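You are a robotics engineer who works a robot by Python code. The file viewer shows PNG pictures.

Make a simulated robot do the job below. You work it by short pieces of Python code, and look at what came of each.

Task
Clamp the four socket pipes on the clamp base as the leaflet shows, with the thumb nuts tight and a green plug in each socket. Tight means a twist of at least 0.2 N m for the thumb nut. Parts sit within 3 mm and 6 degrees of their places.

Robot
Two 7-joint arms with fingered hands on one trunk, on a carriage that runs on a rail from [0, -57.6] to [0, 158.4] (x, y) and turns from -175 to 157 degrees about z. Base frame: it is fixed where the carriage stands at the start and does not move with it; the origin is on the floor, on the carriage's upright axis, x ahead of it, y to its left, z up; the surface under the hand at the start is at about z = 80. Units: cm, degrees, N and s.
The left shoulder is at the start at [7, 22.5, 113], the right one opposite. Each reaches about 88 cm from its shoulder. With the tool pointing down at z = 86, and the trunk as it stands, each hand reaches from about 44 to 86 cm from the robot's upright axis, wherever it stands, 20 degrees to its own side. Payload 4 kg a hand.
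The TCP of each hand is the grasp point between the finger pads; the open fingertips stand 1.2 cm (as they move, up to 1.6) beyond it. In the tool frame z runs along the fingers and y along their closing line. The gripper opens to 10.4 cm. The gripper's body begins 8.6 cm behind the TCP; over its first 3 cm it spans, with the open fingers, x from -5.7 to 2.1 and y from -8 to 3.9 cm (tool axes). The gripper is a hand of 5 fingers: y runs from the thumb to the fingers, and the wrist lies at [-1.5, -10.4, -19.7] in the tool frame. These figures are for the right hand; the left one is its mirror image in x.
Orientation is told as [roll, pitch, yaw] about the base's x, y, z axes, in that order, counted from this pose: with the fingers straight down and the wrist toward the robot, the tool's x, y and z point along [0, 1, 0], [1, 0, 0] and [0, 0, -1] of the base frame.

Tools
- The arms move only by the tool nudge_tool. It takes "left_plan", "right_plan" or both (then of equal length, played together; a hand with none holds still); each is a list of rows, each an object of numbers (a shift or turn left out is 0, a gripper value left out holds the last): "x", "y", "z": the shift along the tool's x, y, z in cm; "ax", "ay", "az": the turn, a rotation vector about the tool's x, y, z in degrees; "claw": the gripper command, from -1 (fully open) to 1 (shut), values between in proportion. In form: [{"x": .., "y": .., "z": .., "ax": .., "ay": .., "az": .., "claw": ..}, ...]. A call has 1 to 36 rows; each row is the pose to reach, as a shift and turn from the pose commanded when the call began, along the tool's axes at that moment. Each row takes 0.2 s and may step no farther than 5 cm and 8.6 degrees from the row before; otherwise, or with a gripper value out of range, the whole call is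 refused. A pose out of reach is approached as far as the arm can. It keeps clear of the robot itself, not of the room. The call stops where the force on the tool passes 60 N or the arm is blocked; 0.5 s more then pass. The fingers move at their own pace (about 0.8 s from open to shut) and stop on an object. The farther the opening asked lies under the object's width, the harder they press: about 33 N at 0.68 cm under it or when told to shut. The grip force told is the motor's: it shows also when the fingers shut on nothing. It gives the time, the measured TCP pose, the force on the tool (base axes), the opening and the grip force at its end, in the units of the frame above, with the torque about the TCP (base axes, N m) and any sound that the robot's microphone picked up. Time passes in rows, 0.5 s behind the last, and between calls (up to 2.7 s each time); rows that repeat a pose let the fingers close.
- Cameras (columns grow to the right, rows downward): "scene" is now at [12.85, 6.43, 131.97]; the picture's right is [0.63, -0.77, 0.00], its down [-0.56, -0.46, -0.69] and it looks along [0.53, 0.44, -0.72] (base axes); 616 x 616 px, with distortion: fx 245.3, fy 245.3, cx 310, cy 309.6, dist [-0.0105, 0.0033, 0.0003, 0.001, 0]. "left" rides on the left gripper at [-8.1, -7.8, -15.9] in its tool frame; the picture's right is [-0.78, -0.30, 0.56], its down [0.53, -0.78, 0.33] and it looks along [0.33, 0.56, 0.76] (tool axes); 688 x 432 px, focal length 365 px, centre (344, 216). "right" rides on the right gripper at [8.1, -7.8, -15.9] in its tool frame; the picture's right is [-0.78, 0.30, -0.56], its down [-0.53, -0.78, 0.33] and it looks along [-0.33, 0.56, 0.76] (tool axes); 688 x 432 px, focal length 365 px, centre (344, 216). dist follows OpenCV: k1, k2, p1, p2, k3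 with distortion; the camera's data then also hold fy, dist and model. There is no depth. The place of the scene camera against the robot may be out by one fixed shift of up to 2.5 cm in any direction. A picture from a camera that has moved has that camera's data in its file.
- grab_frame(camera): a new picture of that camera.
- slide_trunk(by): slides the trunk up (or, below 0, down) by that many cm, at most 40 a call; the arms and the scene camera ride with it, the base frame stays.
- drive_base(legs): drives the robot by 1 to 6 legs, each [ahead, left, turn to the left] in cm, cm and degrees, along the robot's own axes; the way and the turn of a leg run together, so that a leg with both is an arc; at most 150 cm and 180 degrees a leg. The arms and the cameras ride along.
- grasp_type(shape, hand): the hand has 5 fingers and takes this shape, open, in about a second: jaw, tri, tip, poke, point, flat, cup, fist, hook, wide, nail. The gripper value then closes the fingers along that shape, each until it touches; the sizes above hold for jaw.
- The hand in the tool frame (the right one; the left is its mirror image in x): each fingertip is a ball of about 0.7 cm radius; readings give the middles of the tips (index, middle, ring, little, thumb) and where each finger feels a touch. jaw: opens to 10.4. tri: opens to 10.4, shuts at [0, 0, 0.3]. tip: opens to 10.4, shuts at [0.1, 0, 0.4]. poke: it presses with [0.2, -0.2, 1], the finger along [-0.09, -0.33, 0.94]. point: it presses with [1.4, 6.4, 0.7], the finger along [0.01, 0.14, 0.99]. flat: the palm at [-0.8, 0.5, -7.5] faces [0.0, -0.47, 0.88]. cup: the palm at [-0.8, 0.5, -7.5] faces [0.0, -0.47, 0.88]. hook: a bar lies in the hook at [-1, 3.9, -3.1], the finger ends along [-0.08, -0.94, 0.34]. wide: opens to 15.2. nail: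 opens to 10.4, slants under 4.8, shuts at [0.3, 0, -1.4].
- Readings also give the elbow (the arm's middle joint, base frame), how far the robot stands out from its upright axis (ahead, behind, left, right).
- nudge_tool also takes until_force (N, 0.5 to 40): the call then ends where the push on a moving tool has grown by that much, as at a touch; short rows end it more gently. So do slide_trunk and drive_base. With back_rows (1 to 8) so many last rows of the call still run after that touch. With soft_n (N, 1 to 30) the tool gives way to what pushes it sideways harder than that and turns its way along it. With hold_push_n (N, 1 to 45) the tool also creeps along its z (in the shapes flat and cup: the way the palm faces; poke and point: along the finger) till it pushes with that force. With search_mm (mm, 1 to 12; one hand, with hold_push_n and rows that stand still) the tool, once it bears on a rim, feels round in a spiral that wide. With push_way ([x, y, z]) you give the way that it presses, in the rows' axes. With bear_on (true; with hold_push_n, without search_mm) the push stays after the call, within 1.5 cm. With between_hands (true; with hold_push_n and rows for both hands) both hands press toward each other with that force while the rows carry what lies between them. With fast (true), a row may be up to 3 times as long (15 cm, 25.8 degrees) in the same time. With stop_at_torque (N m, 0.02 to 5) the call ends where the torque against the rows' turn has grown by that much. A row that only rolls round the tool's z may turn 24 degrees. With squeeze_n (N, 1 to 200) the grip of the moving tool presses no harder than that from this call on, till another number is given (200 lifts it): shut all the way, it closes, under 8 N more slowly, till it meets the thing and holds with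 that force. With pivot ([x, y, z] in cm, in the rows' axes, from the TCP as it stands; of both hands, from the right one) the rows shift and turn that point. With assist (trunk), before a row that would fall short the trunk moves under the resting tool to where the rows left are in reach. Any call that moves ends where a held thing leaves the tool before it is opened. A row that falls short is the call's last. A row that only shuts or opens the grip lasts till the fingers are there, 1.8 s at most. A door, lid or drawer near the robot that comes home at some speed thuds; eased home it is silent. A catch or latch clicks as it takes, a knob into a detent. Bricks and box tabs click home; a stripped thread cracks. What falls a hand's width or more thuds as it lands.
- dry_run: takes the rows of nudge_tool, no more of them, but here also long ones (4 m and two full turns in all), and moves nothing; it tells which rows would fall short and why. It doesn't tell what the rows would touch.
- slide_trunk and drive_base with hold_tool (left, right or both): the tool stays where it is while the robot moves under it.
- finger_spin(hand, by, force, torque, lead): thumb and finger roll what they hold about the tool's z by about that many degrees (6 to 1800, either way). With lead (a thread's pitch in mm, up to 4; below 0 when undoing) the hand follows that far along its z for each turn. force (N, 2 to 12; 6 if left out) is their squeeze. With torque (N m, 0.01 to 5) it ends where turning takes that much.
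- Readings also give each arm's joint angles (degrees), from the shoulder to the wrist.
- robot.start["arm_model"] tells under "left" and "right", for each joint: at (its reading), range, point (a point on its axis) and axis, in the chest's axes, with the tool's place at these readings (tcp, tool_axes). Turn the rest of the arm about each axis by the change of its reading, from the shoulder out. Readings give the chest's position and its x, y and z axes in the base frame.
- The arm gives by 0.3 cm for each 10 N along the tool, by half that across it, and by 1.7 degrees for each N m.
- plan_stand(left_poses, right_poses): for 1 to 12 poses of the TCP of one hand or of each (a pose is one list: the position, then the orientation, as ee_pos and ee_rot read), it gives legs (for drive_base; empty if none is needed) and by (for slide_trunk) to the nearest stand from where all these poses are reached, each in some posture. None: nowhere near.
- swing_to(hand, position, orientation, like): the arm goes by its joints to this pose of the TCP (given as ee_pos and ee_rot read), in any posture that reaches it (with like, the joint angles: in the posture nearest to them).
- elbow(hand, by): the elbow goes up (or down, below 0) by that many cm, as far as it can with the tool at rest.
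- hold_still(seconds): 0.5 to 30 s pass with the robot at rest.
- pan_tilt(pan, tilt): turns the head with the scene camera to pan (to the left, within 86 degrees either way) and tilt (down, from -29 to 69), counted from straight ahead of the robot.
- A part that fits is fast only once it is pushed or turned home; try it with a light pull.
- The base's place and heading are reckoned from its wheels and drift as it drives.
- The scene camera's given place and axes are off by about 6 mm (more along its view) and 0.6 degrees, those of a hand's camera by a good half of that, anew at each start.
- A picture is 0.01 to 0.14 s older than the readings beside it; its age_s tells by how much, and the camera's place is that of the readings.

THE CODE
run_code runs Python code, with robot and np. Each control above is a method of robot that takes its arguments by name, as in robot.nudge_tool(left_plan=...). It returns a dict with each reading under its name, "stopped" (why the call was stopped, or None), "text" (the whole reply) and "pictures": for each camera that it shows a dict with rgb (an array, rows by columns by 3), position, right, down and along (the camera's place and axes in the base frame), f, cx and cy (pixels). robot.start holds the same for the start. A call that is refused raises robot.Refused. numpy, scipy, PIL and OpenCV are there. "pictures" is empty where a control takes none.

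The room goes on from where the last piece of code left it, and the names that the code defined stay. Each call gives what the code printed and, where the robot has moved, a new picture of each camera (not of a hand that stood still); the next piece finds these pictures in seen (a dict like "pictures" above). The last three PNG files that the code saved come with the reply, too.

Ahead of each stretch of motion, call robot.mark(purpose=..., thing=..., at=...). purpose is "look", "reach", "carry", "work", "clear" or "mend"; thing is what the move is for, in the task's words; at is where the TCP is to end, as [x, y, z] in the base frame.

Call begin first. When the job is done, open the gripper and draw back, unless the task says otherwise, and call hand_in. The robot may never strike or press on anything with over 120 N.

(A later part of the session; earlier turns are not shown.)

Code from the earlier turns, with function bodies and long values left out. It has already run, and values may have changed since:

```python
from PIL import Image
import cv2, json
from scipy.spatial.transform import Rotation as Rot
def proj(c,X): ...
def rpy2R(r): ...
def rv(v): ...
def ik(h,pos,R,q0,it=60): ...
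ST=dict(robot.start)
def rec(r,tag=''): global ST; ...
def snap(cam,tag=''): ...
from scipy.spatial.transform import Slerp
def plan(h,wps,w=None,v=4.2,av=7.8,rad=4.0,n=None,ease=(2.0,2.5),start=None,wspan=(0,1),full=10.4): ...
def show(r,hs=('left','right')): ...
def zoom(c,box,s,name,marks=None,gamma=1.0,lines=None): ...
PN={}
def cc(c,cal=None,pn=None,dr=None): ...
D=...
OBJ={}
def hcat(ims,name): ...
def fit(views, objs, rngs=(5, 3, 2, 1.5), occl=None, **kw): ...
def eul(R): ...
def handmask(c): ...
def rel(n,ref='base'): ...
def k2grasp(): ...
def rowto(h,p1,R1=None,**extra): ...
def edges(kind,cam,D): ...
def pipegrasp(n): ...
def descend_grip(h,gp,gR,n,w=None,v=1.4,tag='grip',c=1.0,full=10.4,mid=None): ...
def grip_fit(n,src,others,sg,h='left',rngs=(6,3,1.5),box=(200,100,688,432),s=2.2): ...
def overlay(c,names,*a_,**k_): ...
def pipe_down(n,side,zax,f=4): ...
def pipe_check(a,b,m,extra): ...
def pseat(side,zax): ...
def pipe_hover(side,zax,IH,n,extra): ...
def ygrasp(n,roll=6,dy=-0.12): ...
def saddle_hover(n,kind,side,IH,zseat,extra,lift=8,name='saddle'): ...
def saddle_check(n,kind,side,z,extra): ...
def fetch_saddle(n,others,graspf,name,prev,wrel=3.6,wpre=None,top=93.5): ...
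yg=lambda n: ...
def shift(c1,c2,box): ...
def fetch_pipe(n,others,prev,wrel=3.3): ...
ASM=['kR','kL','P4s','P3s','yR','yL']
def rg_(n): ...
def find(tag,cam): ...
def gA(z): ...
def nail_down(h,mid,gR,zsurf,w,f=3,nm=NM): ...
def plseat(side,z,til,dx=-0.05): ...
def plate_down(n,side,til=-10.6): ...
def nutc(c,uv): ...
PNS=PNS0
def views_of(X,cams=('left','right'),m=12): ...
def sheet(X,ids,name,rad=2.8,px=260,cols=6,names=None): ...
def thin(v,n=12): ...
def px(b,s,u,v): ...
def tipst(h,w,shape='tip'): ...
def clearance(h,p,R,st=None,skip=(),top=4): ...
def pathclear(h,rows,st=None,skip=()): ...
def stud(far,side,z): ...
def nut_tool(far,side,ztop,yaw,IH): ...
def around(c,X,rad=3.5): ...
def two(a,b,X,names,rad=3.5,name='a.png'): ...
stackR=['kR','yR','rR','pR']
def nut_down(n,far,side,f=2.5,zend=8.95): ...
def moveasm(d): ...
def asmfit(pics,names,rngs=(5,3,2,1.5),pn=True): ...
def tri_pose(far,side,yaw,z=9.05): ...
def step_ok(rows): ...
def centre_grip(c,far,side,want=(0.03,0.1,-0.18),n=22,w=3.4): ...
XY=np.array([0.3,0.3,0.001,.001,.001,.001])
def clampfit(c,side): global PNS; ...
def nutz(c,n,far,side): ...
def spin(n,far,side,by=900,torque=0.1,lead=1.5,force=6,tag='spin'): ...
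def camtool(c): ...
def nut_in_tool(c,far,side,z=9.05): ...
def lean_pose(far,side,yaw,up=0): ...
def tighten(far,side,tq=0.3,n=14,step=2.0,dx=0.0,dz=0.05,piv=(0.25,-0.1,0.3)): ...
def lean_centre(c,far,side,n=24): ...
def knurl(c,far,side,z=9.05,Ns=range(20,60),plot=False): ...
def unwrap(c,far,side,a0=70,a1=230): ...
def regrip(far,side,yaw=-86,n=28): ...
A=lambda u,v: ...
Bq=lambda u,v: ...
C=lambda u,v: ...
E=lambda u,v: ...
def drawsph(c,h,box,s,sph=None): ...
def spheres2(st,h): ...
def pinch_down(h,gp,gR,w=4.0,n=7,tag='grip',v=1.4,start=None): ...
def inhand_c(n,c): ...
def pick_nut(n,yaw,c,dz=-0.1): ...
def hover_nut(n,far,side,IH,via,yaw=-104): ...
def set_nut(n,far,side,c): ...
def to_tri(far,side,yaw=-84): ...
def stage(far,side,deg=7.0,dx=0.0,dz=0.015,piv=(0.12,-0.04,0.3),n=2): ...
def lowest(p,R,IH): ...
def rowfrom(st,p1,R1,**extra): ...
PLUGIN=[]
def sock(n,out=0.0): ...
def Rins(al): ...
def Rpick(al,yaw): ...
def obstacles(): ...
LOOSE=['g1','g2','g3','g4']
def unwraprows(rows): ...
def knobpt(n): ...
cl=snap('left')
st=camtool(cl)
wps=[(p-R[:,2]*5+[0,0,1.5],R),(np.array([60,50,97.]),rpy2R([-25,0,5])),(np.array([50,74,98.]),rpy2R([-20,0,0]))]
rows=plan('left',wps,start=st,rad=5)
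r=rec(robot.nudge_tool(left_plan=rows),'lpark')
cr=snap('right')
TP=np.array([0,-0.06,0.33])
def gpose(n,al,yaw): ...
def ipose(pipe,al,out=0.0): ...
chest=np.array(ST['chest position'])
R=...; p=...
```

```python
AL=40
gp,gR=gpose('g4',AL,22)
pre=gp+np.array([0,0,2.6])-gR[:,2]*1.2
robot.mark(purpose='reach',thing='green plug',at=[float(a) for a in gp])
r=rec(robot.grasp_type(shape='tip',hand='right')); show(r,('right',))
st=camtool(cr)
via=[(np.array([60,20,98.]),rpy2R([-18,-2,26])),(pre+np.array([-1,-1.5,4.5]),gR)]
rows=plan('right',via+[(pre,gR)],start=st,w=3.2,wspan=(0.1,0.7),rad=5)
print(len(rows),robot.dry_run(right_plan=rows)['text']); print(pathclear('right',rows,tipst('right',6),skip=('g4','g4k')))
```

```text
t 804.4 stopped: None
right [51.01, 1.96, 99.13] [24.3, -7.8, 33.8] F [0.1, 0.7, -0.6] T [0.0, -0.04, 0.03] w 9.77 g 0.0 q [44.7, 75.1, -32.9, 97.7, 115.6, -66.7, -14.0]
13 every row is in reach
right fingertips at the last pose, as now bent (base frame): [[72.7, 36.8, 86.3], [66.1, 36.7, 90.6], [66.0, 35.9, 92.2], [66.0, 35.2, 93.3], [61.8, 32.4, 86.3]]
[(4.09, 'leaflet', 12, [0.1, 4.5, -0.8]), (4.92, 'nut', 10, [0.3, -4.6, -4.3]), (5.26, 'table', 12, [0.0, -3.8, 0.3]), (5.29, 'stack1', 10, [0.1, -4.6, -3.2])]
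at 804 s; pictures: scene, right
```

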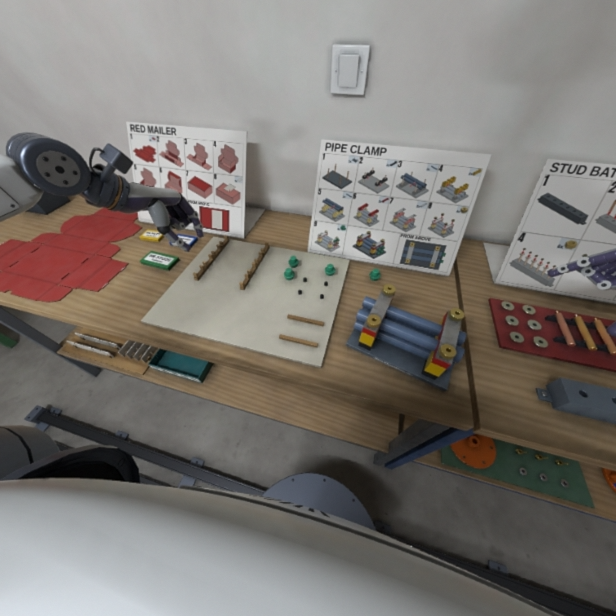

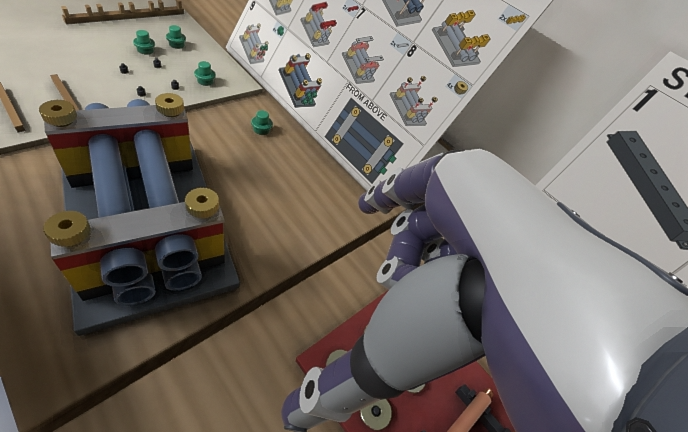

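```python
r=rec(robot.nudge_tool(right_plan=rows),'g4pre'); show(r,('right',))
c1=snap('right'); print(np.round(ST['right_fingertips'],2).tolist(), camtool(c1)[0], pre)
Image.fromarray(overlay(c1,['g4'],*around(c1,OBJ['g4']['p'],4.5),save=False)).save('a.png')
```

```text
t 809.4 stopped: None
right [67.27, 34.74, 86.56] [-39.9, -0.3, 22.0] F [0.1, -0.3, -0.5] T [0.0, -0.03, -0.01] w 3.0 g 0.1 q [71.2, 3.8, -81.3, 73.2, 17.6, -87.8, 32.7]
   right joints allow a turn about the tool's z of : [60.0, -90.0]
[[0.06, 2.24, 0.47], [-0.88, -0.41, -4.72], [-2.55, -0.72, -5.48], [-3.58, -0.77, -6.09], [0.02, -2.44, 0.3]] [67.03 34.93 86.61] [67.12 34.7  86.41]
at 809 s; pictures: scene, right, a.png
```

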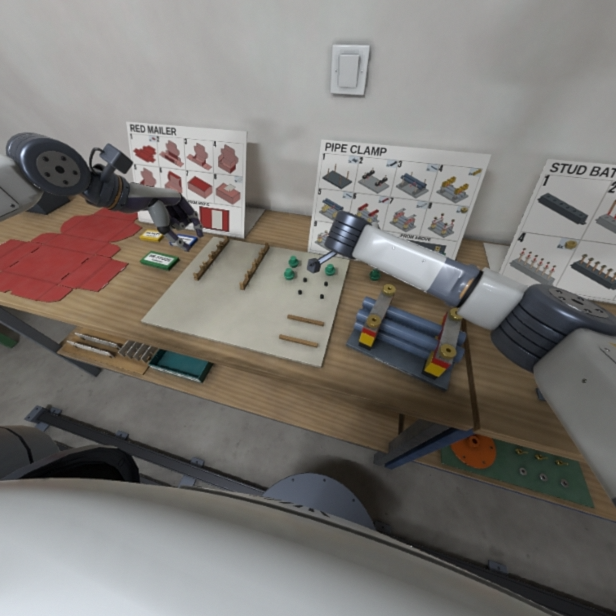

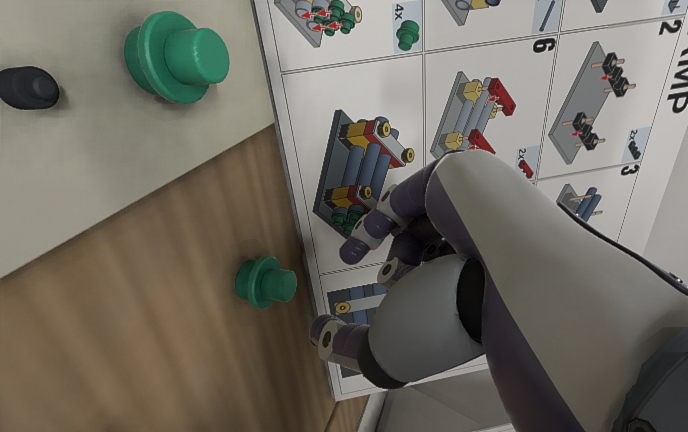

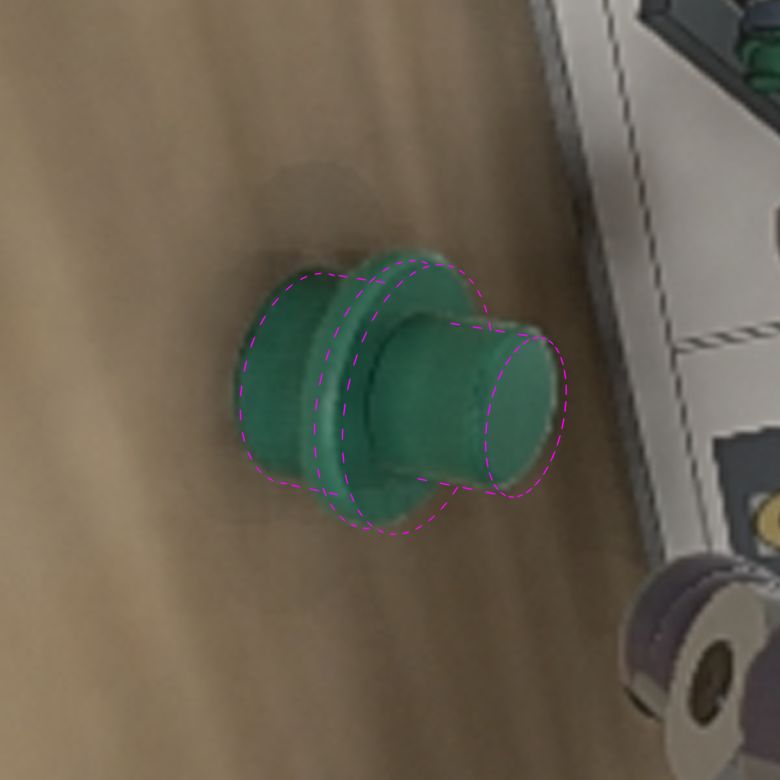

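```python
print(PNS)
bak=({n:dict(OBJ[n]) for n in OBJ},dict(D))
SG=np.array([0.3,0.3,0.2,1e-3,1e-3,1e-3])
OBJ['g3']['R']=np.eye(3)
out=fit([(c1,['g4','g3']),(cr,['g4','g3']),(cl,['g4'])],{'g4':SG,'g3':SG},rngs=(5,3,2,1.5,1.5),pns=[c1['id'],cl['id']],dims=['gH','fH','kH','gR','fR','kR'])
print(out)
print({k:round(D[k],3) for k in ['gH','fH','kH','gR','fR','kR']},OBJ['g4']['p'],OBJ['g3']['p'],PN[c1['id']].round(2),PN[cl['id']].round(2))
hcat([overlay(c1,['g4'],*around(c1,OBJ['g4']['p'],3),save=False),overlay(c1,['g3'],*around(c1,OBJ['g3']['p'],3),save=False)],'a.png')
```

```text
[0.04 0.04 0.04 0.08 0.08 0.08]
({('o', 'g4'): array([0.03, 0.03, 0.03, 0.  , 0.  , 0.  ]), ('o', 'g3'): array([0.03, 0.04, 0.03, 0.  , 0.  , 0.  ]), ('n', 235): array([0.03, 0.04, 0.03, 0.07, 0.07, 0.07]), ('n', 230): array([0.03, 0.03, 0.04, 0.07, 0.07, 0.08]), ('d', 'gH'): array([0.03]), ('d', 'fH'): array([0.02]), ('d', 'kH'): array([0.02]), ('d', 'gR'): array([0.01]), ('d', 'fR'): array([0.01]), ('d', 'kR'): array([0.01])}, 472, 0.3956240231094118)
{'gH': np.float64(1.367), 'fH': np.float64(0.127), 'kH': np.float64(1.385), 'gR': np.float64(1.194), 'fR': np.float64(1.484), 'kR': np.float64(0.904)} [67.44 33.81 81.48] [65.14 46.36 82.35] [-0.01 -0.03 -0.   -0.03  0.   -0.03] [-0.01  0.04 -0.01  0.07  0.03  0.02]
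at 809 s; pictures: a.png
```

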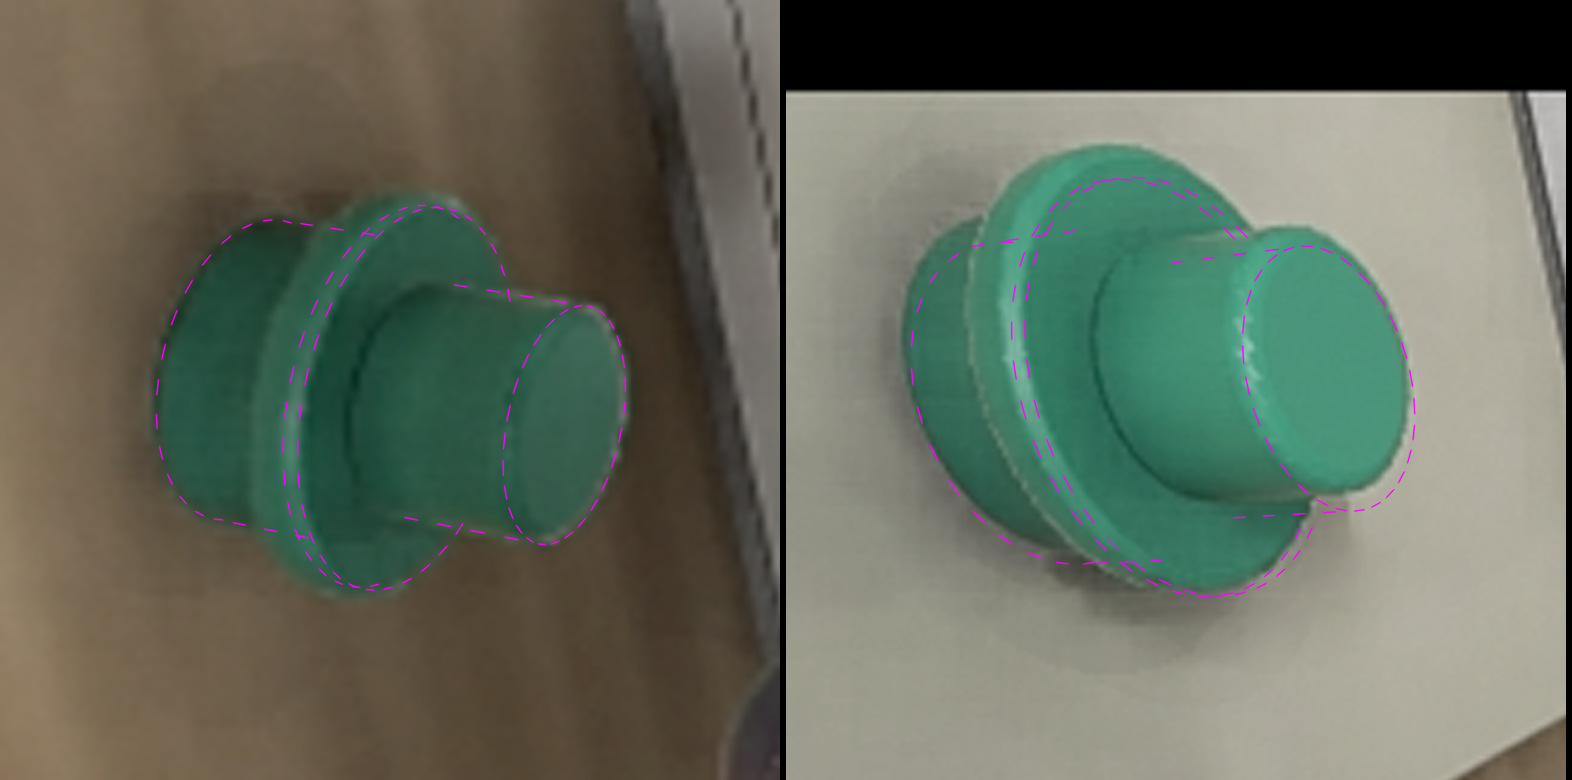

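```python
OBJ.update({n:dict(bak[0][n]) for n in ('g3','g4')}); OBJ['g3']['R']=np.eye(3); D.update(bak[1]); PN.pop(c1['id'],None); PN.pop(cl['id'],None)
from scipy.optimize import least_squares
from scipy import ndimage as ndi
def greenness(c):
    im=c['rgb'].astype(float); return (im[...,1]-im[...,0])/(im[...,1]+im[...,0]+12)
def contour(c,X,rad=3.0,th=0.16):
    (x0,y0,x1,y1),_=around(c,X,rad); g=greenness(c); s=4
    x0=max(x0,0);y0=max(y0,0);x1=min(x1,g.shape[1]);y1=min(y1,g.shape[0])
    im=c['rgb'].astype(float); d=(im[...,1]-im[...,0])
    sub=cv2.resize(g[y0:y1,x0:x1].astype(np.float32),None,fx=s,fy=s,interpolation=cv2.INTER_CUBIC)
    m=(sub>th).astype(np.uint8); lab,n=ndi.label(m); uv=(proj(cc(c),X)-[x0,y0]+0.5)*s
    big=np.argmax(np.bincount(lab[lab>0])); m=ndi.binary_fill_holes(lab==big).astype(np.uint8)
    cs_,_=cv2.findContours(m,cv2.RETR_EXTERNAL,cv2.CHAIN_APPROX_NONE); P=max(cs_,key=len)[::3,0,:].astype(float)
    return (P+0.5)/s-0.5+[x0,y0]
g=greenness(c1)
hcat([zoom(c1,*around(c1,OBJ[n]['p'],3),None,lines=[contour(c1,OBJ[n]['p'])]) for n in ('g4','g3')],'a.png')
print(g[280,240:300:4].round(2), g[50,115:240:8].round(2))
```

```text
[0.37 0.37 0.37 0.36 0.52 0.43 0.41 0.38 0.39 0.36 0.37 0.36 0.29 0.28 0.11] [ 0.    0.06  0.39  0.3   0.24  0.46  0.51  0.45  0.43  0.4   0.3   0.38  0.38  0.37  0.11 -0.01]
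at 809 s; pictures: a.png
```

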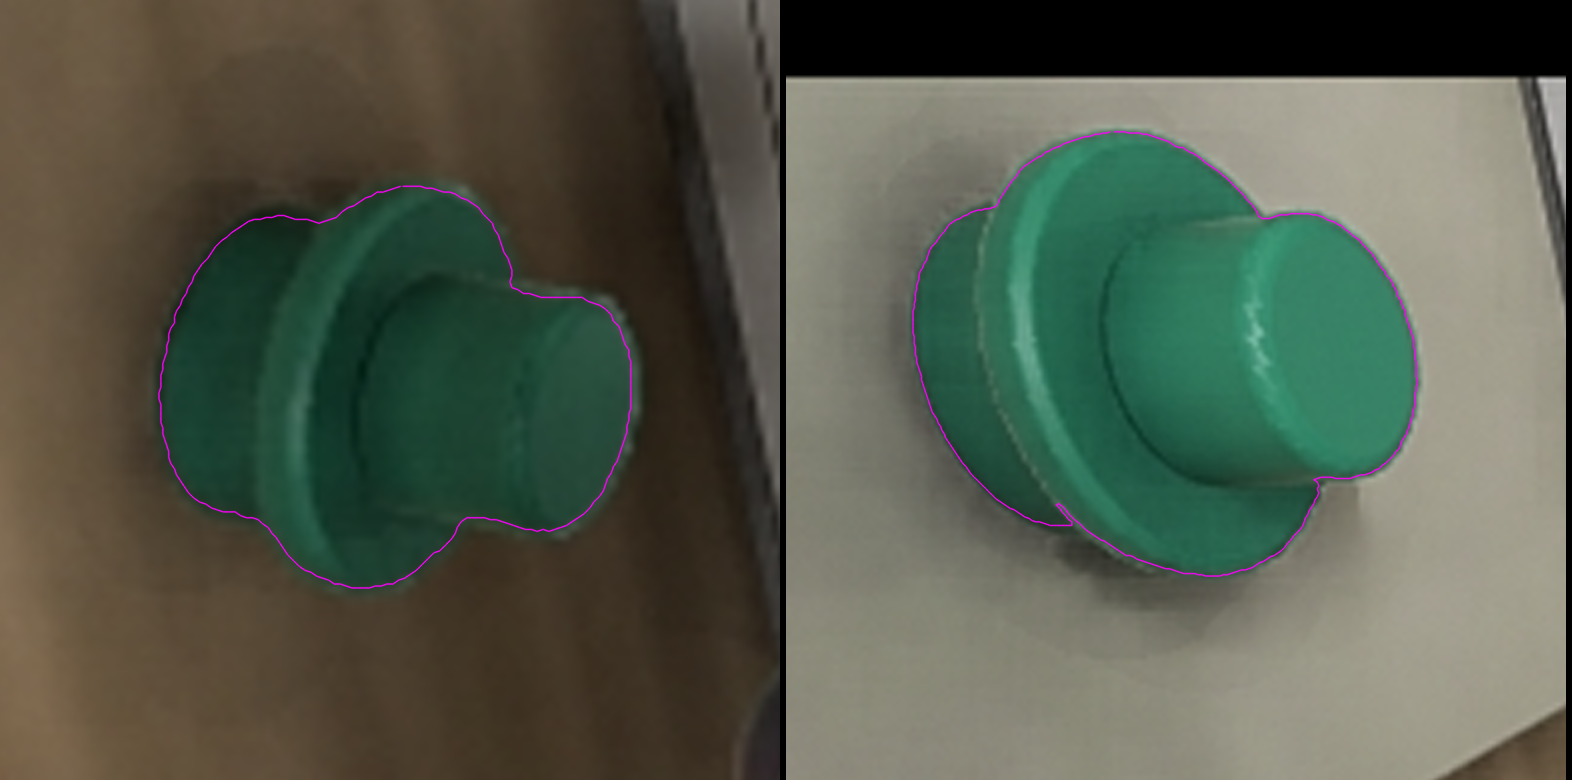

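```python
def gcontour(c,X,rad=3.0,th=0.12):
    P=contour(c,X,rad,th); im=c['rgb'].astype(float); d=ndi.gaussian_filter(im[...,1]-im[...,0],0.5)
    t=ndi.gaussian_filter1d(np.roll(P,-1,0)-np.roll(P,1,0),2,axis=0,mode='wrap'); n=np.c_[-t[:,1],t[:,0]]; n/=np.linalg.norm(n,axis=1)[:,None]+1e-9
    s=np.arange(-2.5,2.51,0.125); Q=P[:,None]+s[None,:,None]*n[:,None]; v=ndi.map_coordinates(d,[Q[...,1],Q[...,0]],order=3,mode='nearest')
    g=np.abs(np.gradient(v,axis=1)); g[:,:6]=0; g[:,-6:]=0
    return P+s[g.argmax(1)][:,None]*n
def rays(c,P):
    k=cc(c); d=k['along']+((P[:,0]-c['cx'])/k['f'])[:,None]*k['right']+((P[:,1]-c['cy'])/k['f'])[:,None]*k['down']
    return k['position'],d/np.linalg.norm(d,axis=1)[:,None]
def sdplug(X,Dd,b=0.1):
    r=np.hypot(X[...,0],X[...,1]); z=X[...,2]
    def cyl(R_,z0,z1):
        a=r-(R_-b); h=np.abs(z-(z0+z1)/2)-((z1-z0)/2-b); return np.hypot(np.maximum(a,0),np.maximum(h,0))+np.minimum(np.maximum(a,h),0)-b
    return np.minimum(np.minimum(cyl(Dd['gR'],-Dd['gH'],0.2),cyl(Dd['fR'],0,Dd['fH'])),cyl(Dd['kR'],0.2,Dd['fH']+Dd['kH']))
def silres(o_,d_,p,R,Dd):
    t0=d_@(p-o_); X=o_+(t0[:,None]+np.linspace(-2.4,2.4,193))[...,None]*d_[:,None]
    return sdplug((X-p)@R,Dd).min(1)/t0*365
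print(cc(c1).keys())
ks=['gH','fH','kH','gR','fR','kR']
C3=gcontour(c1,OBJ['g3']['p']); C4=gcontour(c1,OBJ['g4']['p']); r3=rays(c1,C3); r4=rays(c1,C4)
def f(x):
    Dd={**D,**dict(zip(ks,x[6:]))}
    return np.r_[silres(*r3,x[:3],np.eye(3),Dd),silres(*r4,x[3:6],np.eye(3),Dd),(x[:3]-bak[0]['g3']['p'])/0.15,(x[3:6]-bak[0]['g4']['p'])/0.15,(x[6:]-[bak[1][k] for k in ks])/[0.3,0.1,0.1,0.05,0.05,0.05]]
s=least_squares(f,np.r_[OBJ['g3']['p'],OBJ['g4']['p'],[D[k] for k in ks]],loss='soft_l1',f_scale=0.5,diff_step=1e-5,x_scale=0.1)
print(s.x.round(3),np.median(np.abs(s.fun)))
```

```text
dict_keys(['position', 'right', 'down', 'along', 'f', 'cx', 'cy', 'age_s', 'rgb', 'cam', 'tag', 'st', 'id', 'mask', 'g'])
[65.09 46.54 82.12 67.39 33.91 81.24  1.1   0.42  1.42  1.21  1.54  0.89] 0.10553306149496003
at 809 s; pictures: none, as the robot has not moved
```

```python
D.update(dict(zip(ks,s.x[6:]))); OBJ['g3']['p']=s.x[:3].copy(); OBJ['g4']['p']=s.x[3:6].copy()
for n in('g1','g2'): OBJ[n]['p'][2]=82.12; OBJ[n]['R']=np.eye(3)
TP=np.array([0.04,-0.08,0.35])
gp,gR=gpose('g4',AL,22); print(gp)
robot.mark(purpose='reach',thing='green plug',at=[float(a) for a in gp])
r=pinch_down('right',gp,gR,w=3.2,n=10,tag='g4grip',start=camtool(c1))
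c2=snap('right')
Image.fromarray(overlay(c2,['g4'],*around(c2,OBJ['g4']['p'],3.5),save=False)).save('a.png')
```

```text
[67.39 34.12 82.78]
7 rows t 812.2 stopped: None
right [67.43, 33.95, 82.6] [-40.2, 0.3, 22.0] F [-0.1, 0.6, 0.0] T [-0.01, 0.0, -0.04] w 1.52 g 10.3 q [68.1, 4.0, -82.8, 70.4, 15.3, -84.2, 33.5]
   left_mean force : [0.07, 0.03, -0.04]
   right_mean force : [0.12, 0.03, -0.01]
   right_touch : [[0.04, 0.93, 0.3], None, None, None, [0.03, -0.7, 0.15]]
   right joints allow a turn about the tool's z of : [60.0, -80.0]
[[0.1, 1.33, 0.22], [-0.8, -0.32, -5.2], [-2.52, -0.7, -6.0], [-3.63, -0.84, -6.59], [0.05, -1.27, 0.3]]
at 812 s; pictures: scene, right, a.png
```

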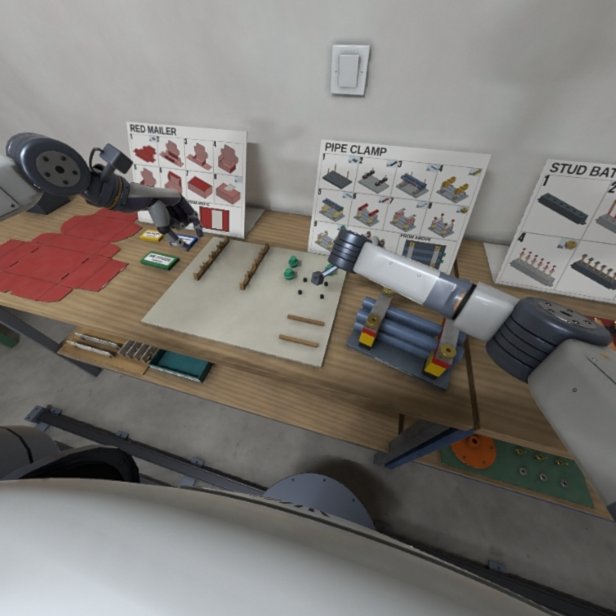

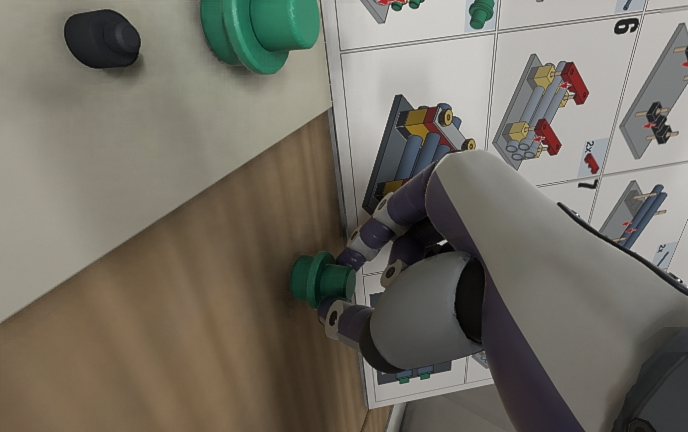

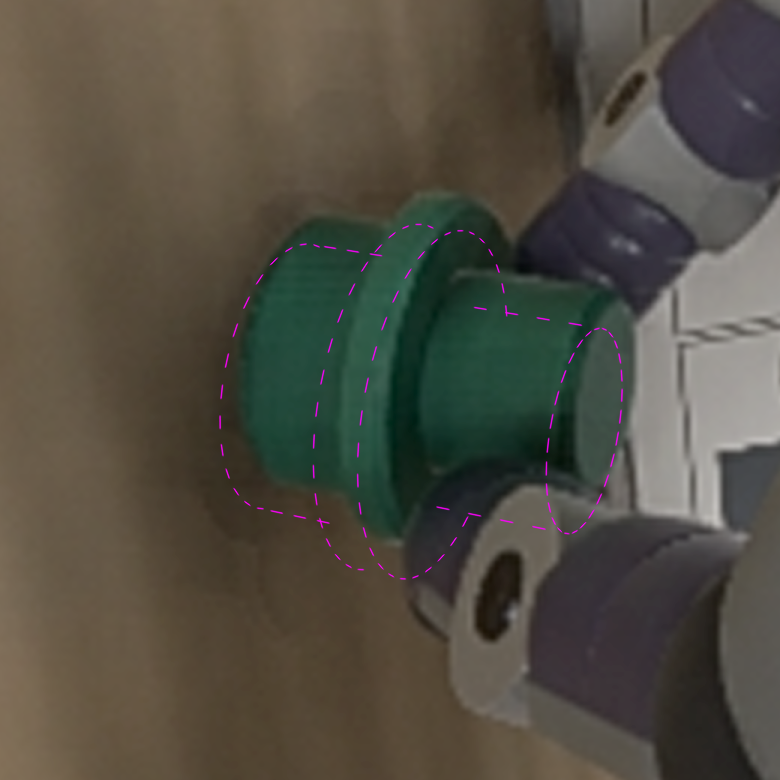

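```python
def plugfit(c,n,sp=0.25,sr=5.0,X=None,verbose=True,maskfing=True):
    o0=dict(OBJ[n]); C=gcontour(c,o0['p'] if X is None else X); ro=rays(c,C); keep=np.ones(len(C),bool)
    if maskfing:
        tp,tR=camtool(c); tips=np.array(c['st'][c['cam']+'_fingertips'])[[0,4]]@tR.T+tp
        for t_ in tips:
            v=t_-ro[0]; keep&=np.linalg.norm(v-(ro[1]@v)[:,None]*ro[1],axis=1)>1.0
    def mk(x): return o0['p']+x[:3],o0['R']@rv([x[3],x[4],0])
    x=np.zeros(5)
    for it,fs in enumerate((2,0.5,0.3)):
        f=lambda x:np.r_[silres(ro[0],ro[1][keep],*mk(x),D)*0.5,x[:3]/sp*0.3,x[3:]/sr*0.3]
        s=least_squares(lambda y:f((y-10)*[0.1,0.1,0.1,2,2]),x/[0.1,0.1,0.1,2,2]+10,loss='cauchy' if it else 'soft_l1',f_scale=fs*0.5,diff_step=2e-3); x=(s.x-10)*[0.1,0.1,0.1,2,2]
    OBJ[n]['p'],OBJ[n]['R']=mk(x)
    sd=np.sqrt(np.diag(np.linalg.inv(s.jac.T@s.jac)))*0.3*np.array([0.1,0.1,0.1,2,2])
    if verbose: print('fit',n,x.round(2),'sd',sd.round(2),'n',keep.sum(),'med',np.median(np.abs(s.fun[:-5])*2).round(2))
    return C[keep]
OBJ['g4']=dict(OBJ['g4']); Ck=plugfit(c2,'g4')
IH=inhand_c('g4',c2); print('knob pt in tool',(IH[0]+IH[1][:,2]*1.24).round(2),'axis',IH[1][:,2].round(3),'nominal',(gR.T@[0,0,1]).round(3))
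Image.fromarray(overlay(c2,['g4'],*around(c2,OBJ['g4']['p'],3.5),save=False)).save('a.png')
def insert_pose(pipe,out,IH,Rnom=None):
    Rn=Rins(AL) if Rnom is None else Rnom
    a=Rn@IH[1][:,2]; b=-OBJ['base']['R'][:,1]; ax=np.cross(a,b); M=Rot.from_rotvec(ax/np.linalg.norm(ax)*np.arcsin(np.linalg.norm(ax))).as_matrix()
    R=M@Rn; return sock(pipe,0)+b*out-R@IH[0],R
ip,iR=insert_pose('P3s',2.2,IH); st=camtool(c2)
Rm=Slerp([0,1],Rot.from_matrix([st[1],iR]))
bo=-OBJ['base']['R'][:,1]
via=[(st[0]+[-0.3,0,6.5],st[1]),(np.array([64,21,95.]),Rm(0.4).as_matrix()),(ip+bo*2.5+[3,0,5.5],Rm(0.9).as_matrix()),(ip+bo*0.8+[0,0,0.6],iR)]
rows=plan('right',via+[(ip,iR)],start=st,rad=4)
print(len(rows),robot.dry_run(right_plan=rows)['text']); print(pathclear('right',rows,skip=('g4','g4k')))
def plugclear(rows,st,IH,skip=()):
    best={}
    for k,r in enumerate(rows):
        pp=st[0]+st[1]@np.array([r.get(a,0) for a in'xyz']); RR=st[1]@rv([r.get(a,0) for a in('ax','ay','az')]); X=pp+RR@IH[0]
        for nm,c,hs,Ro in obstacles():
            if nm in skip: continue
            q=np.abs((X-c)@Ro)-hs; d=round(float(np.linalg.norm(np.maximum(q,0))-1.65),2)
            if nm not in best or d<best[nm][0]: best[nm]=(d,nm,k)
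    return sorted(best.values())[:4]
print(plugclear(rows,st,IH,('g4','g4k')))
```

```text
fit g4 [ 0.23  0.19  0.07 -0.44  1.44] sd [0.06 0.05 0.03 0.94 0.98] n 186 med 0.26
knob pt in tool [0.07 0.21 0.2 ] axis [-0.65  0.02 -0.76] nominal [-0.64  0.   -0.77]
17 every row is in reach
right fingertips at the last pose, as now bent (base frame): [[47.6, 11.3, 83.1], [44.7, 7.1, 85.9], [43.9, 5.6, 85.2], [43.5, 4.5, 84.7], [45.0, 11.9, 83.0]]
[(1.93, 'nut', 11, [0.0, -1.3, 0.3]), (2.0, 'table', 16, [-4.3, 2.1, -5.1]), (2.03, 'stack-1', 11, [0.0, -1.3, 0.3]), (2.12, 'base', 16, [0.0, -1.3, 0.3])]
[(0.47, 'sockets', 16), (0.52, 'pipes', 16), (0.62, 'base', 16), (1.01, 'nut', 11)]
at 812 s; pictures: scene, a.png
```

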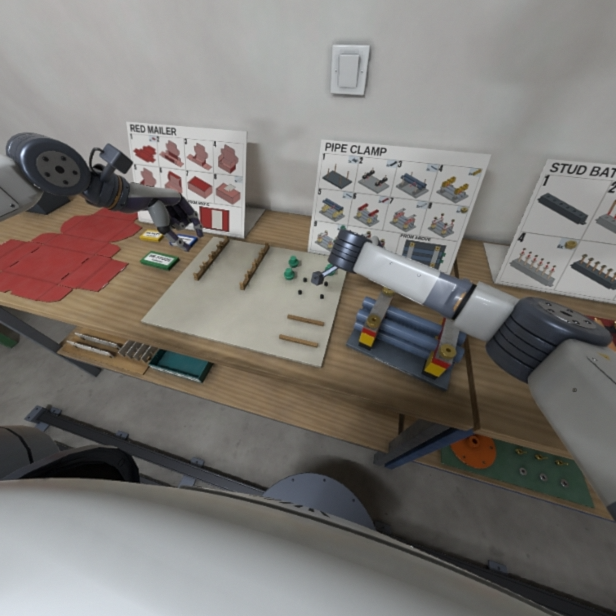

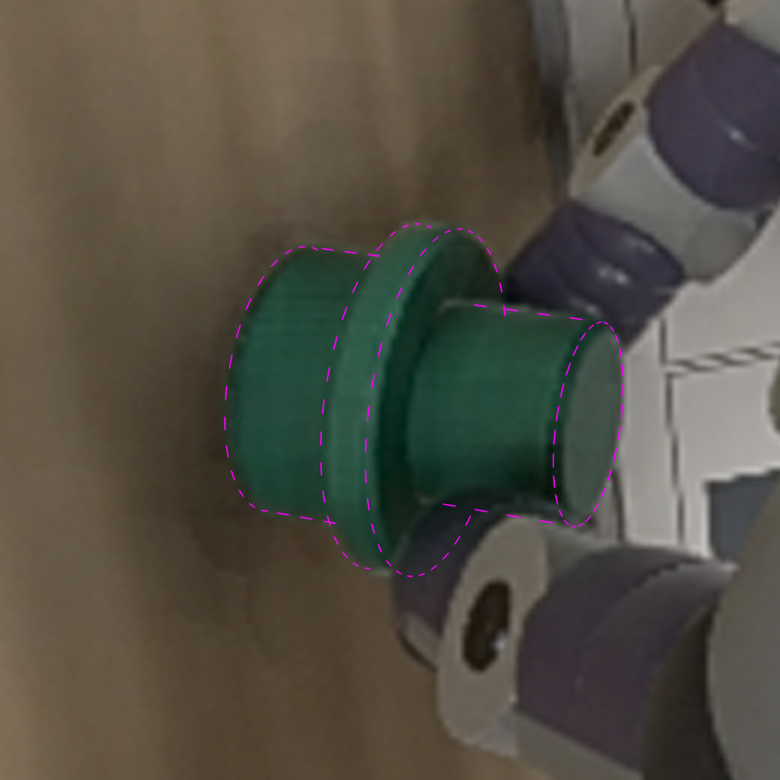

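```python
ip=ip+[0,0,0.15]
via=[(st[0]+[-0.3,0,6.5],st[1]),(np.array([64,17,94.]),Rm(0.45).as_matrix()),(ip+bo*4.0+[4,0,5.0],Rm(0.9).as_matrix()),(ip+bo*1.0+[0,0,0.6],iR)]
rows=plan('right',via+[(ip,iR)],start=st,rad=4)
t=robot.dry_run(right_plan=rows)['text']; pc=pathclear('right',rows,skip=('g4','g4k')); pl=plugclear(rows,st,IH,('g4','g4k'))
print(len(rows),t[:30],pc,pl)
assert t.startswith('every') and pc[0][0]>1.8 and all(d>1.8 or k>=len(rows)-3 or k==0 for d,_,k in pl)
LOOSE.remove('g4')
robot.mark(purpose='carry',thing='green plug',at=[float(a) for a in insert_pose('P3s',0,IH)[0]])
r=rec(robot.nudge_tool(right_plan=rows),'g4carry'); show(r,('right',))
c3=snap('right'); tp,tR=camtool(c3); OBJ['g4']['p']=tp+tR@IH[0]; OBJ['g4']['R']=tR@IH[1]
Image.fromarray(overlay(c3,['g4']+ASM+['base'],*around(c3,sock('P3s'),7),save=False)).save('a.png')
```

```text
17 every row is in reach
right fi [(2.15, 'table', 16, [-4.3, 2.1, -5.1]), (2.2, 'base', 16, [0.0, -1.3, 0.3]), (2.44, 'block', 15, [-4.6, 1.4, -9.1]), (2.48, 'sockets', 16, [0.0, -1.3, 0.3])] [(0.47, 'sockets', 16), (0.52, 'pipes', 16), (0.75, 'base', 16), (1.12, 'table', 0)]
t 816.3 stopped: None
right [46.12, 11.36, 83.3] [49.6, 0.1, -15.0] F [0.4, -0.1, 0.0] T [-0.02, -0.02, -0.01] w 1.48 g 9.6 q [0.5, 80.6, -32.4, 125.5, 20.8, -16.6, 110.2]
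   right_touch : [[0.08, 1.04, 0.34], None, None, None, [0.11, -0.7, 0.23]]
   right joints allow a turn about the tool's z of : [130.0, -360.0]
at 816 s; pictures: scene, right, a.png
```

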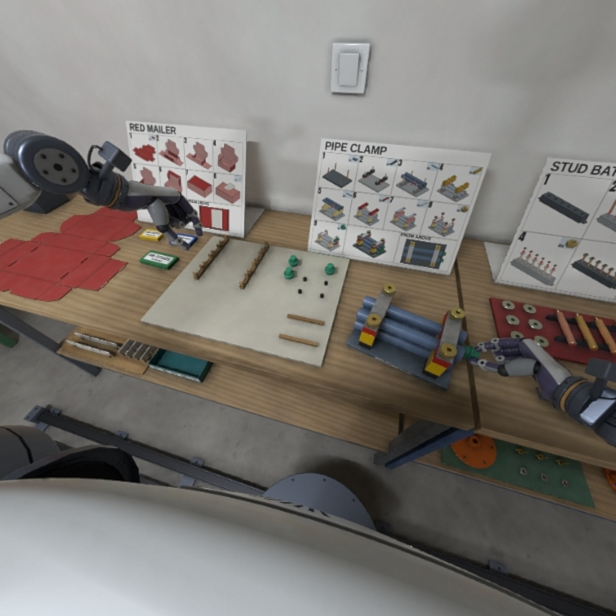

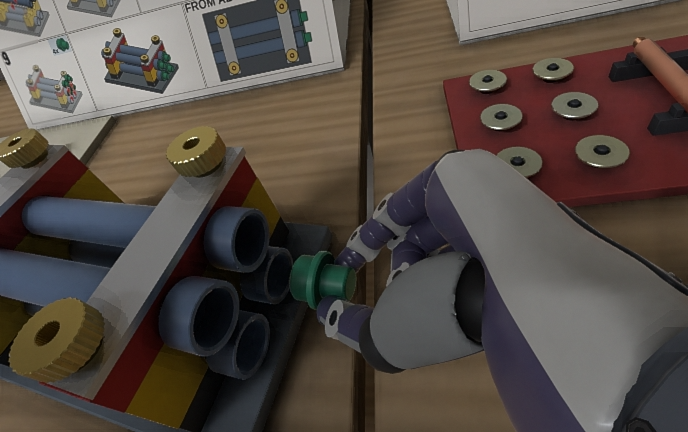

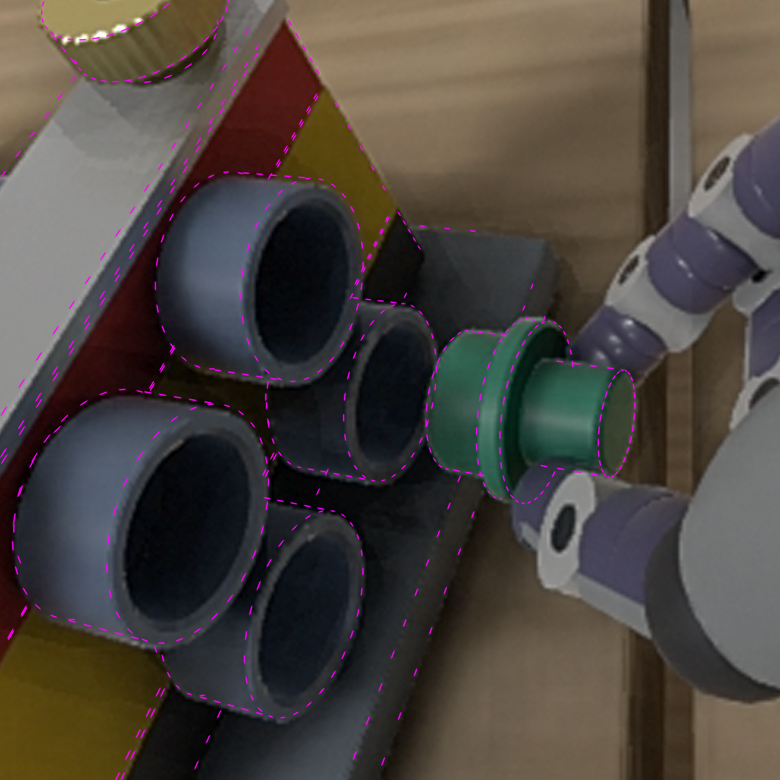

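```python
def align(c,n,pipe,IH,pipes=('P1s','P2s','P3s','P4s')):
    PN.pop(c['id'],None)
    global PNS
    old=PNS.copy(); PNS=old*2
    names=stackR+['base']+[m for m in ASM if m[0]=='n']+list(pipes)
    tp,tR=camtool(c); OBJ[n]=dict(OBJ[n],p=tp+tR@IH[0],R=tR@IH[1])
    print(fit([(c,names)],{},rngs=(7,5,3,2,1.5),occl=ASM+['base',n]+PLUGIN,pns=[c['id']])[1:],PN[c['id']].round(2)); PNS=old
    tp,tR=camtool(c); OBJ[n]=dict(OBJ[n],p=tp+tR@IH[0],R=tR@IH[1])
    plugfit(c,n,sp=0.08,sr=4); ih=inhand_c(n,c); Rb=OBJ['base']['R']
    print('knob in tool',(ih[0]+ih[1][:,2]*1.24).round(2),'axis',ih[1][:,2].round(3))
    print('flange centre - socket end (base axes)',(Rb.T@(OBJ[n]['p']-sock(pipe))).round(2),'axis',(Rb.T@OBJ[n]['R'][:,2]).round(3))
    return ih
IH3=align(c3,'g4','P3s',IH)
Image.fromarray(overlay(c3,['g4']+ASM+['base'],*around(c3,sock('P3s'),4.5),save=False)).save('a.png')
```

```text
(733, 0.3835495951310955) [ 0.1   0.06  0.05 -0.07  0.05  0.02]
fit g4 [-0.    0.02 -0.02 -1.12 -0.14] sd [0.04 0.03 0.06 0.99 1.15] n 192 med 0.33
knob in tool [0.08 0.21 0.22] axis [-0.63  0.03 -0.77]
flange centre - socket end (base axes) [ 0.1  -2.38  0.06] axis [ 0.01 -1.    0.02]
at 816 s; pictures: a.png
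```

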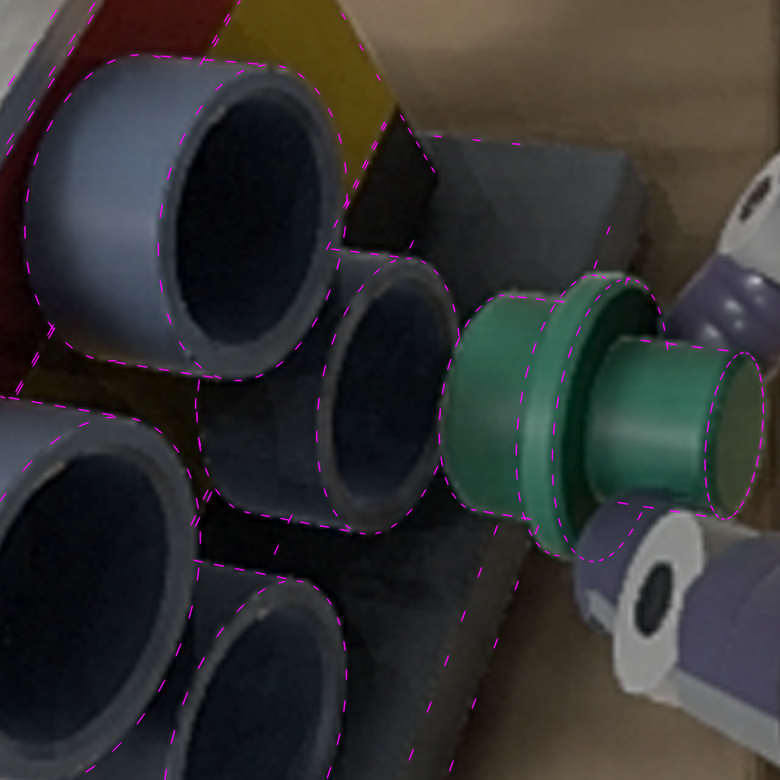

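```python
def slide_in(c,n,pipe,ih,F=6,over=0.15,step=0.35,tag='ins'):
    st=camtool(c); b=-OBJ['base']['R'][:,1]; d0=(OBJ[n]['p']-sock(pipe))@b
    _,R=insert_pose(pipe,0,ih,st[1])
    outs=np.linspace(d0,-over,int(np.ceil((d0+over)/step))+1)[1:]
    rows=[rowfrom(st,sock(pipe)+b*o-R@ih[0],R) for o in outs]
    robot.mark(purpose='work',thing='green plug',at=[float(a) for a in sock(pipe)-R@ih[0]])
    r=rec(robot.nudge_tool(right_plan=rows,until_force=F),tag); print(len(rows),'rows',end=' '); show(r,('right',)); print('F in base axes',(OBJ['base']['R'].T@r['right_wrist_force']).round(1))
    return r
r=slide_in(c3,'g4','P3s',IH3)
c4=snap('right'); IH4=align(c4,'g4','P3s',IH3)
Image.fromarray(overlay(c4,['g4']+ASM+['base'],*around(c4,sock('P3s'),4.5),save=False)).save('a.png')
```

```text
8 rows t 818.4 stopped: None
right [46.62, 13.79, 83.28] [51.0, 0.0, -15.6] F [-1.2, -1.3, -1.2] T [-0.04, 0.0, 0.02] w 1.41 g 10.0 q [3.5, 75.0, -34.1, 126.4, 20.8, -21.5, 108.0]
   right_touch : [[0.03, 0.97, 0.34], None, None, None, [0.12, -0.78, 0.23]]
   right joints allow a turn about the tool's z of : [120.0, -360.0]
F in base axes [-0.9 -1.5 -1.2]
(715, 0.4648704628077668) [ 0.08  0.13  0.04 -0.13  0.02 -0.02]
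fit g4 [  0.18  -0.38  -0.63 -29.35 -36.15] sd [0.06 0.03 0.1  3.15 2.96] n 175 med 1.79
knob in tool [0.24 0.03 0.15] axis [ 0.05 -0.33 -0.94]
flange centre - socket end (base axes) [ 0.39 -0.22 -0.68] axis [-0.35 -0.69  0.63]
at 818 s; pictures: scene, right, a.png
```

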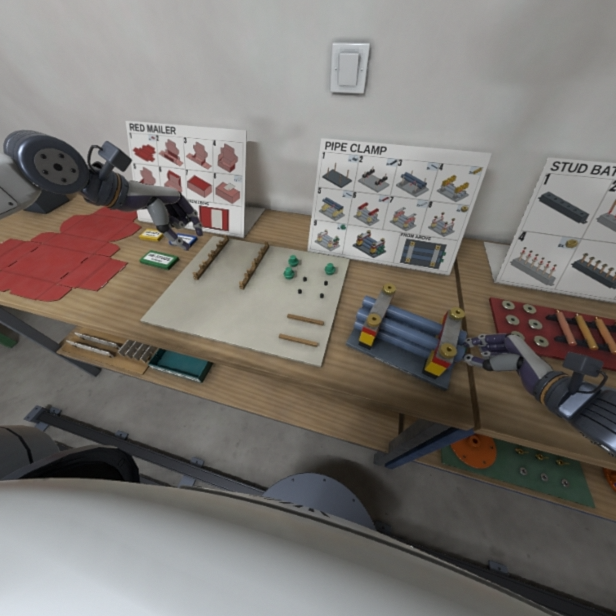

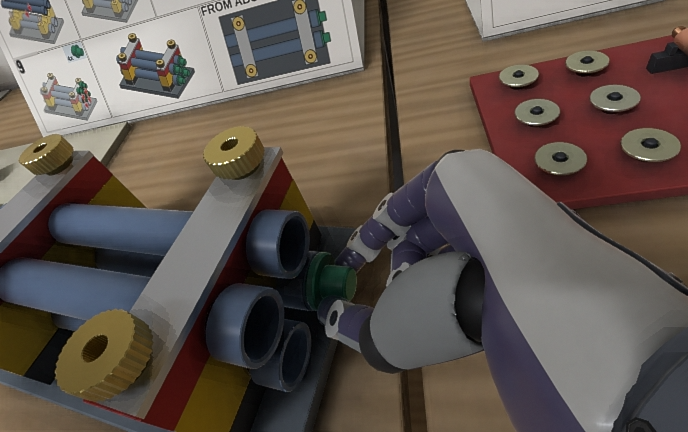

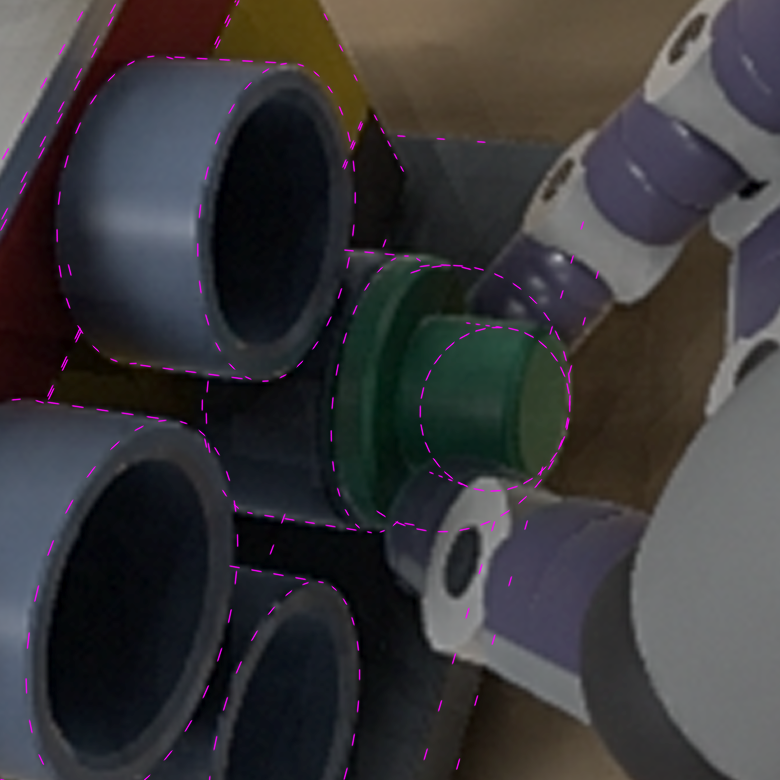

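```python
def seat(n,pipe,out=0.0):
    Rb=OBJ['base']['R']; OBJ[n]=dict(OBJ[n],p=sock(pipe,out),R=Rb@rv([90,0,0]))
def plugin_fit(c,n,pipe):
    seat(n,pipe,0.03); Rb=OBJ['base']['R']
    out=fit([(c,[n])],{n:np.array([0.08,0.15,0.05,1,1,1])},rngs=(3,2,1.5),occl=ASM+['base']+PLUGIN)
    print(n,'flange - socket end',(Rb.T@(OBJ[n]['p']-sock(pipe))).round(2),'axis',(Rb.T@OBJ[n]['R'][:,2]).round(3),out[1:])
plugin_fit(c4,'g4','P3s'); print(r['text'])
b=around(c4,sock('P3s'),3)
hcat([overlay(c4,['g4']+ASM+['base'],*b,save=False),zoom(c4,*b,None,gamma=0.55)],'a.png')
```

```text
g4 flange - socket end [ 0.04 -0.02  0.02] axis [-0.   -1.   -0.01] (47, 0.31414572378775724)
clock: 818.4
left_ee_pos: [50.21, 74.2, 97.85]
left_ee_rot: [-20.1, 0.1, -0.1]
left_wrist_force: [-0.8, 0.5, -0.3]
left_ft_torque: [-0.01, 0.03, 0.02]
left_width: 3.69
left_grip_force: 0.0
left_shape: tip
left_fingertips: [[-0.07, 2.5, 0.39], [0.95, -0.47, -4.83], [2.46, -0.6, -5.54], [3.64, -0.78, -6.19], [0.01, -2.5, 0.23]]
left_joint angles: [104.7, 89.4, -99.7, 110.1, 95.2, -53.4, 26.3]
left_elbow: [9.06, 91.59, 112.95]
right_ee_pos: [46.62, 13.79, 83.28]
right_ee_rot: [51.0, 0.0, -15.6]
right_wrist_force: [-1.2, -1.3, -1.2]
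right_ft_torque: [-0.04, 0.0, 0.02]
right_width: 1.41
right_grip_force: 10.0
right_shape: tip
right_fingertips: [[-0.02, 1.42, 0.38], [-0.8, -0.17, -5.91], [-2.48, -0.39, -6.46], [-3.74, -0.65, -7.08], [0.05, -1.27, 0.3]]
right_touch: [[0.03, 0.97, 0.34], -, -, -, [0.12, -0.78, 0.23]]
right_joint angles: [3.5, 75.0, -34.1, 126.4, 20.8, -21.5, 108.0]
right_elbow: [9.24, -19.64, 103.1]
right joints allow a turn about the tool's z of: [120.0, -360.0]
trunk travel left (down, up): [-62.7, 31.3]
robot x, y, heading: [0.1, 34.84, 0.5]
stands out: [55.2, 22.8, 145.2, 114.9]
chest position: [-0.09, 35.19, 112.95]
chest axes: [[1.0, 0.0029, -0.0001], [-0.0029, 1.0, 0.0004], [0.0001, -0.0004, 1.0]]
head pan, tilt: [14.9, 51.9]
at 818 s; pictures: a.png
```

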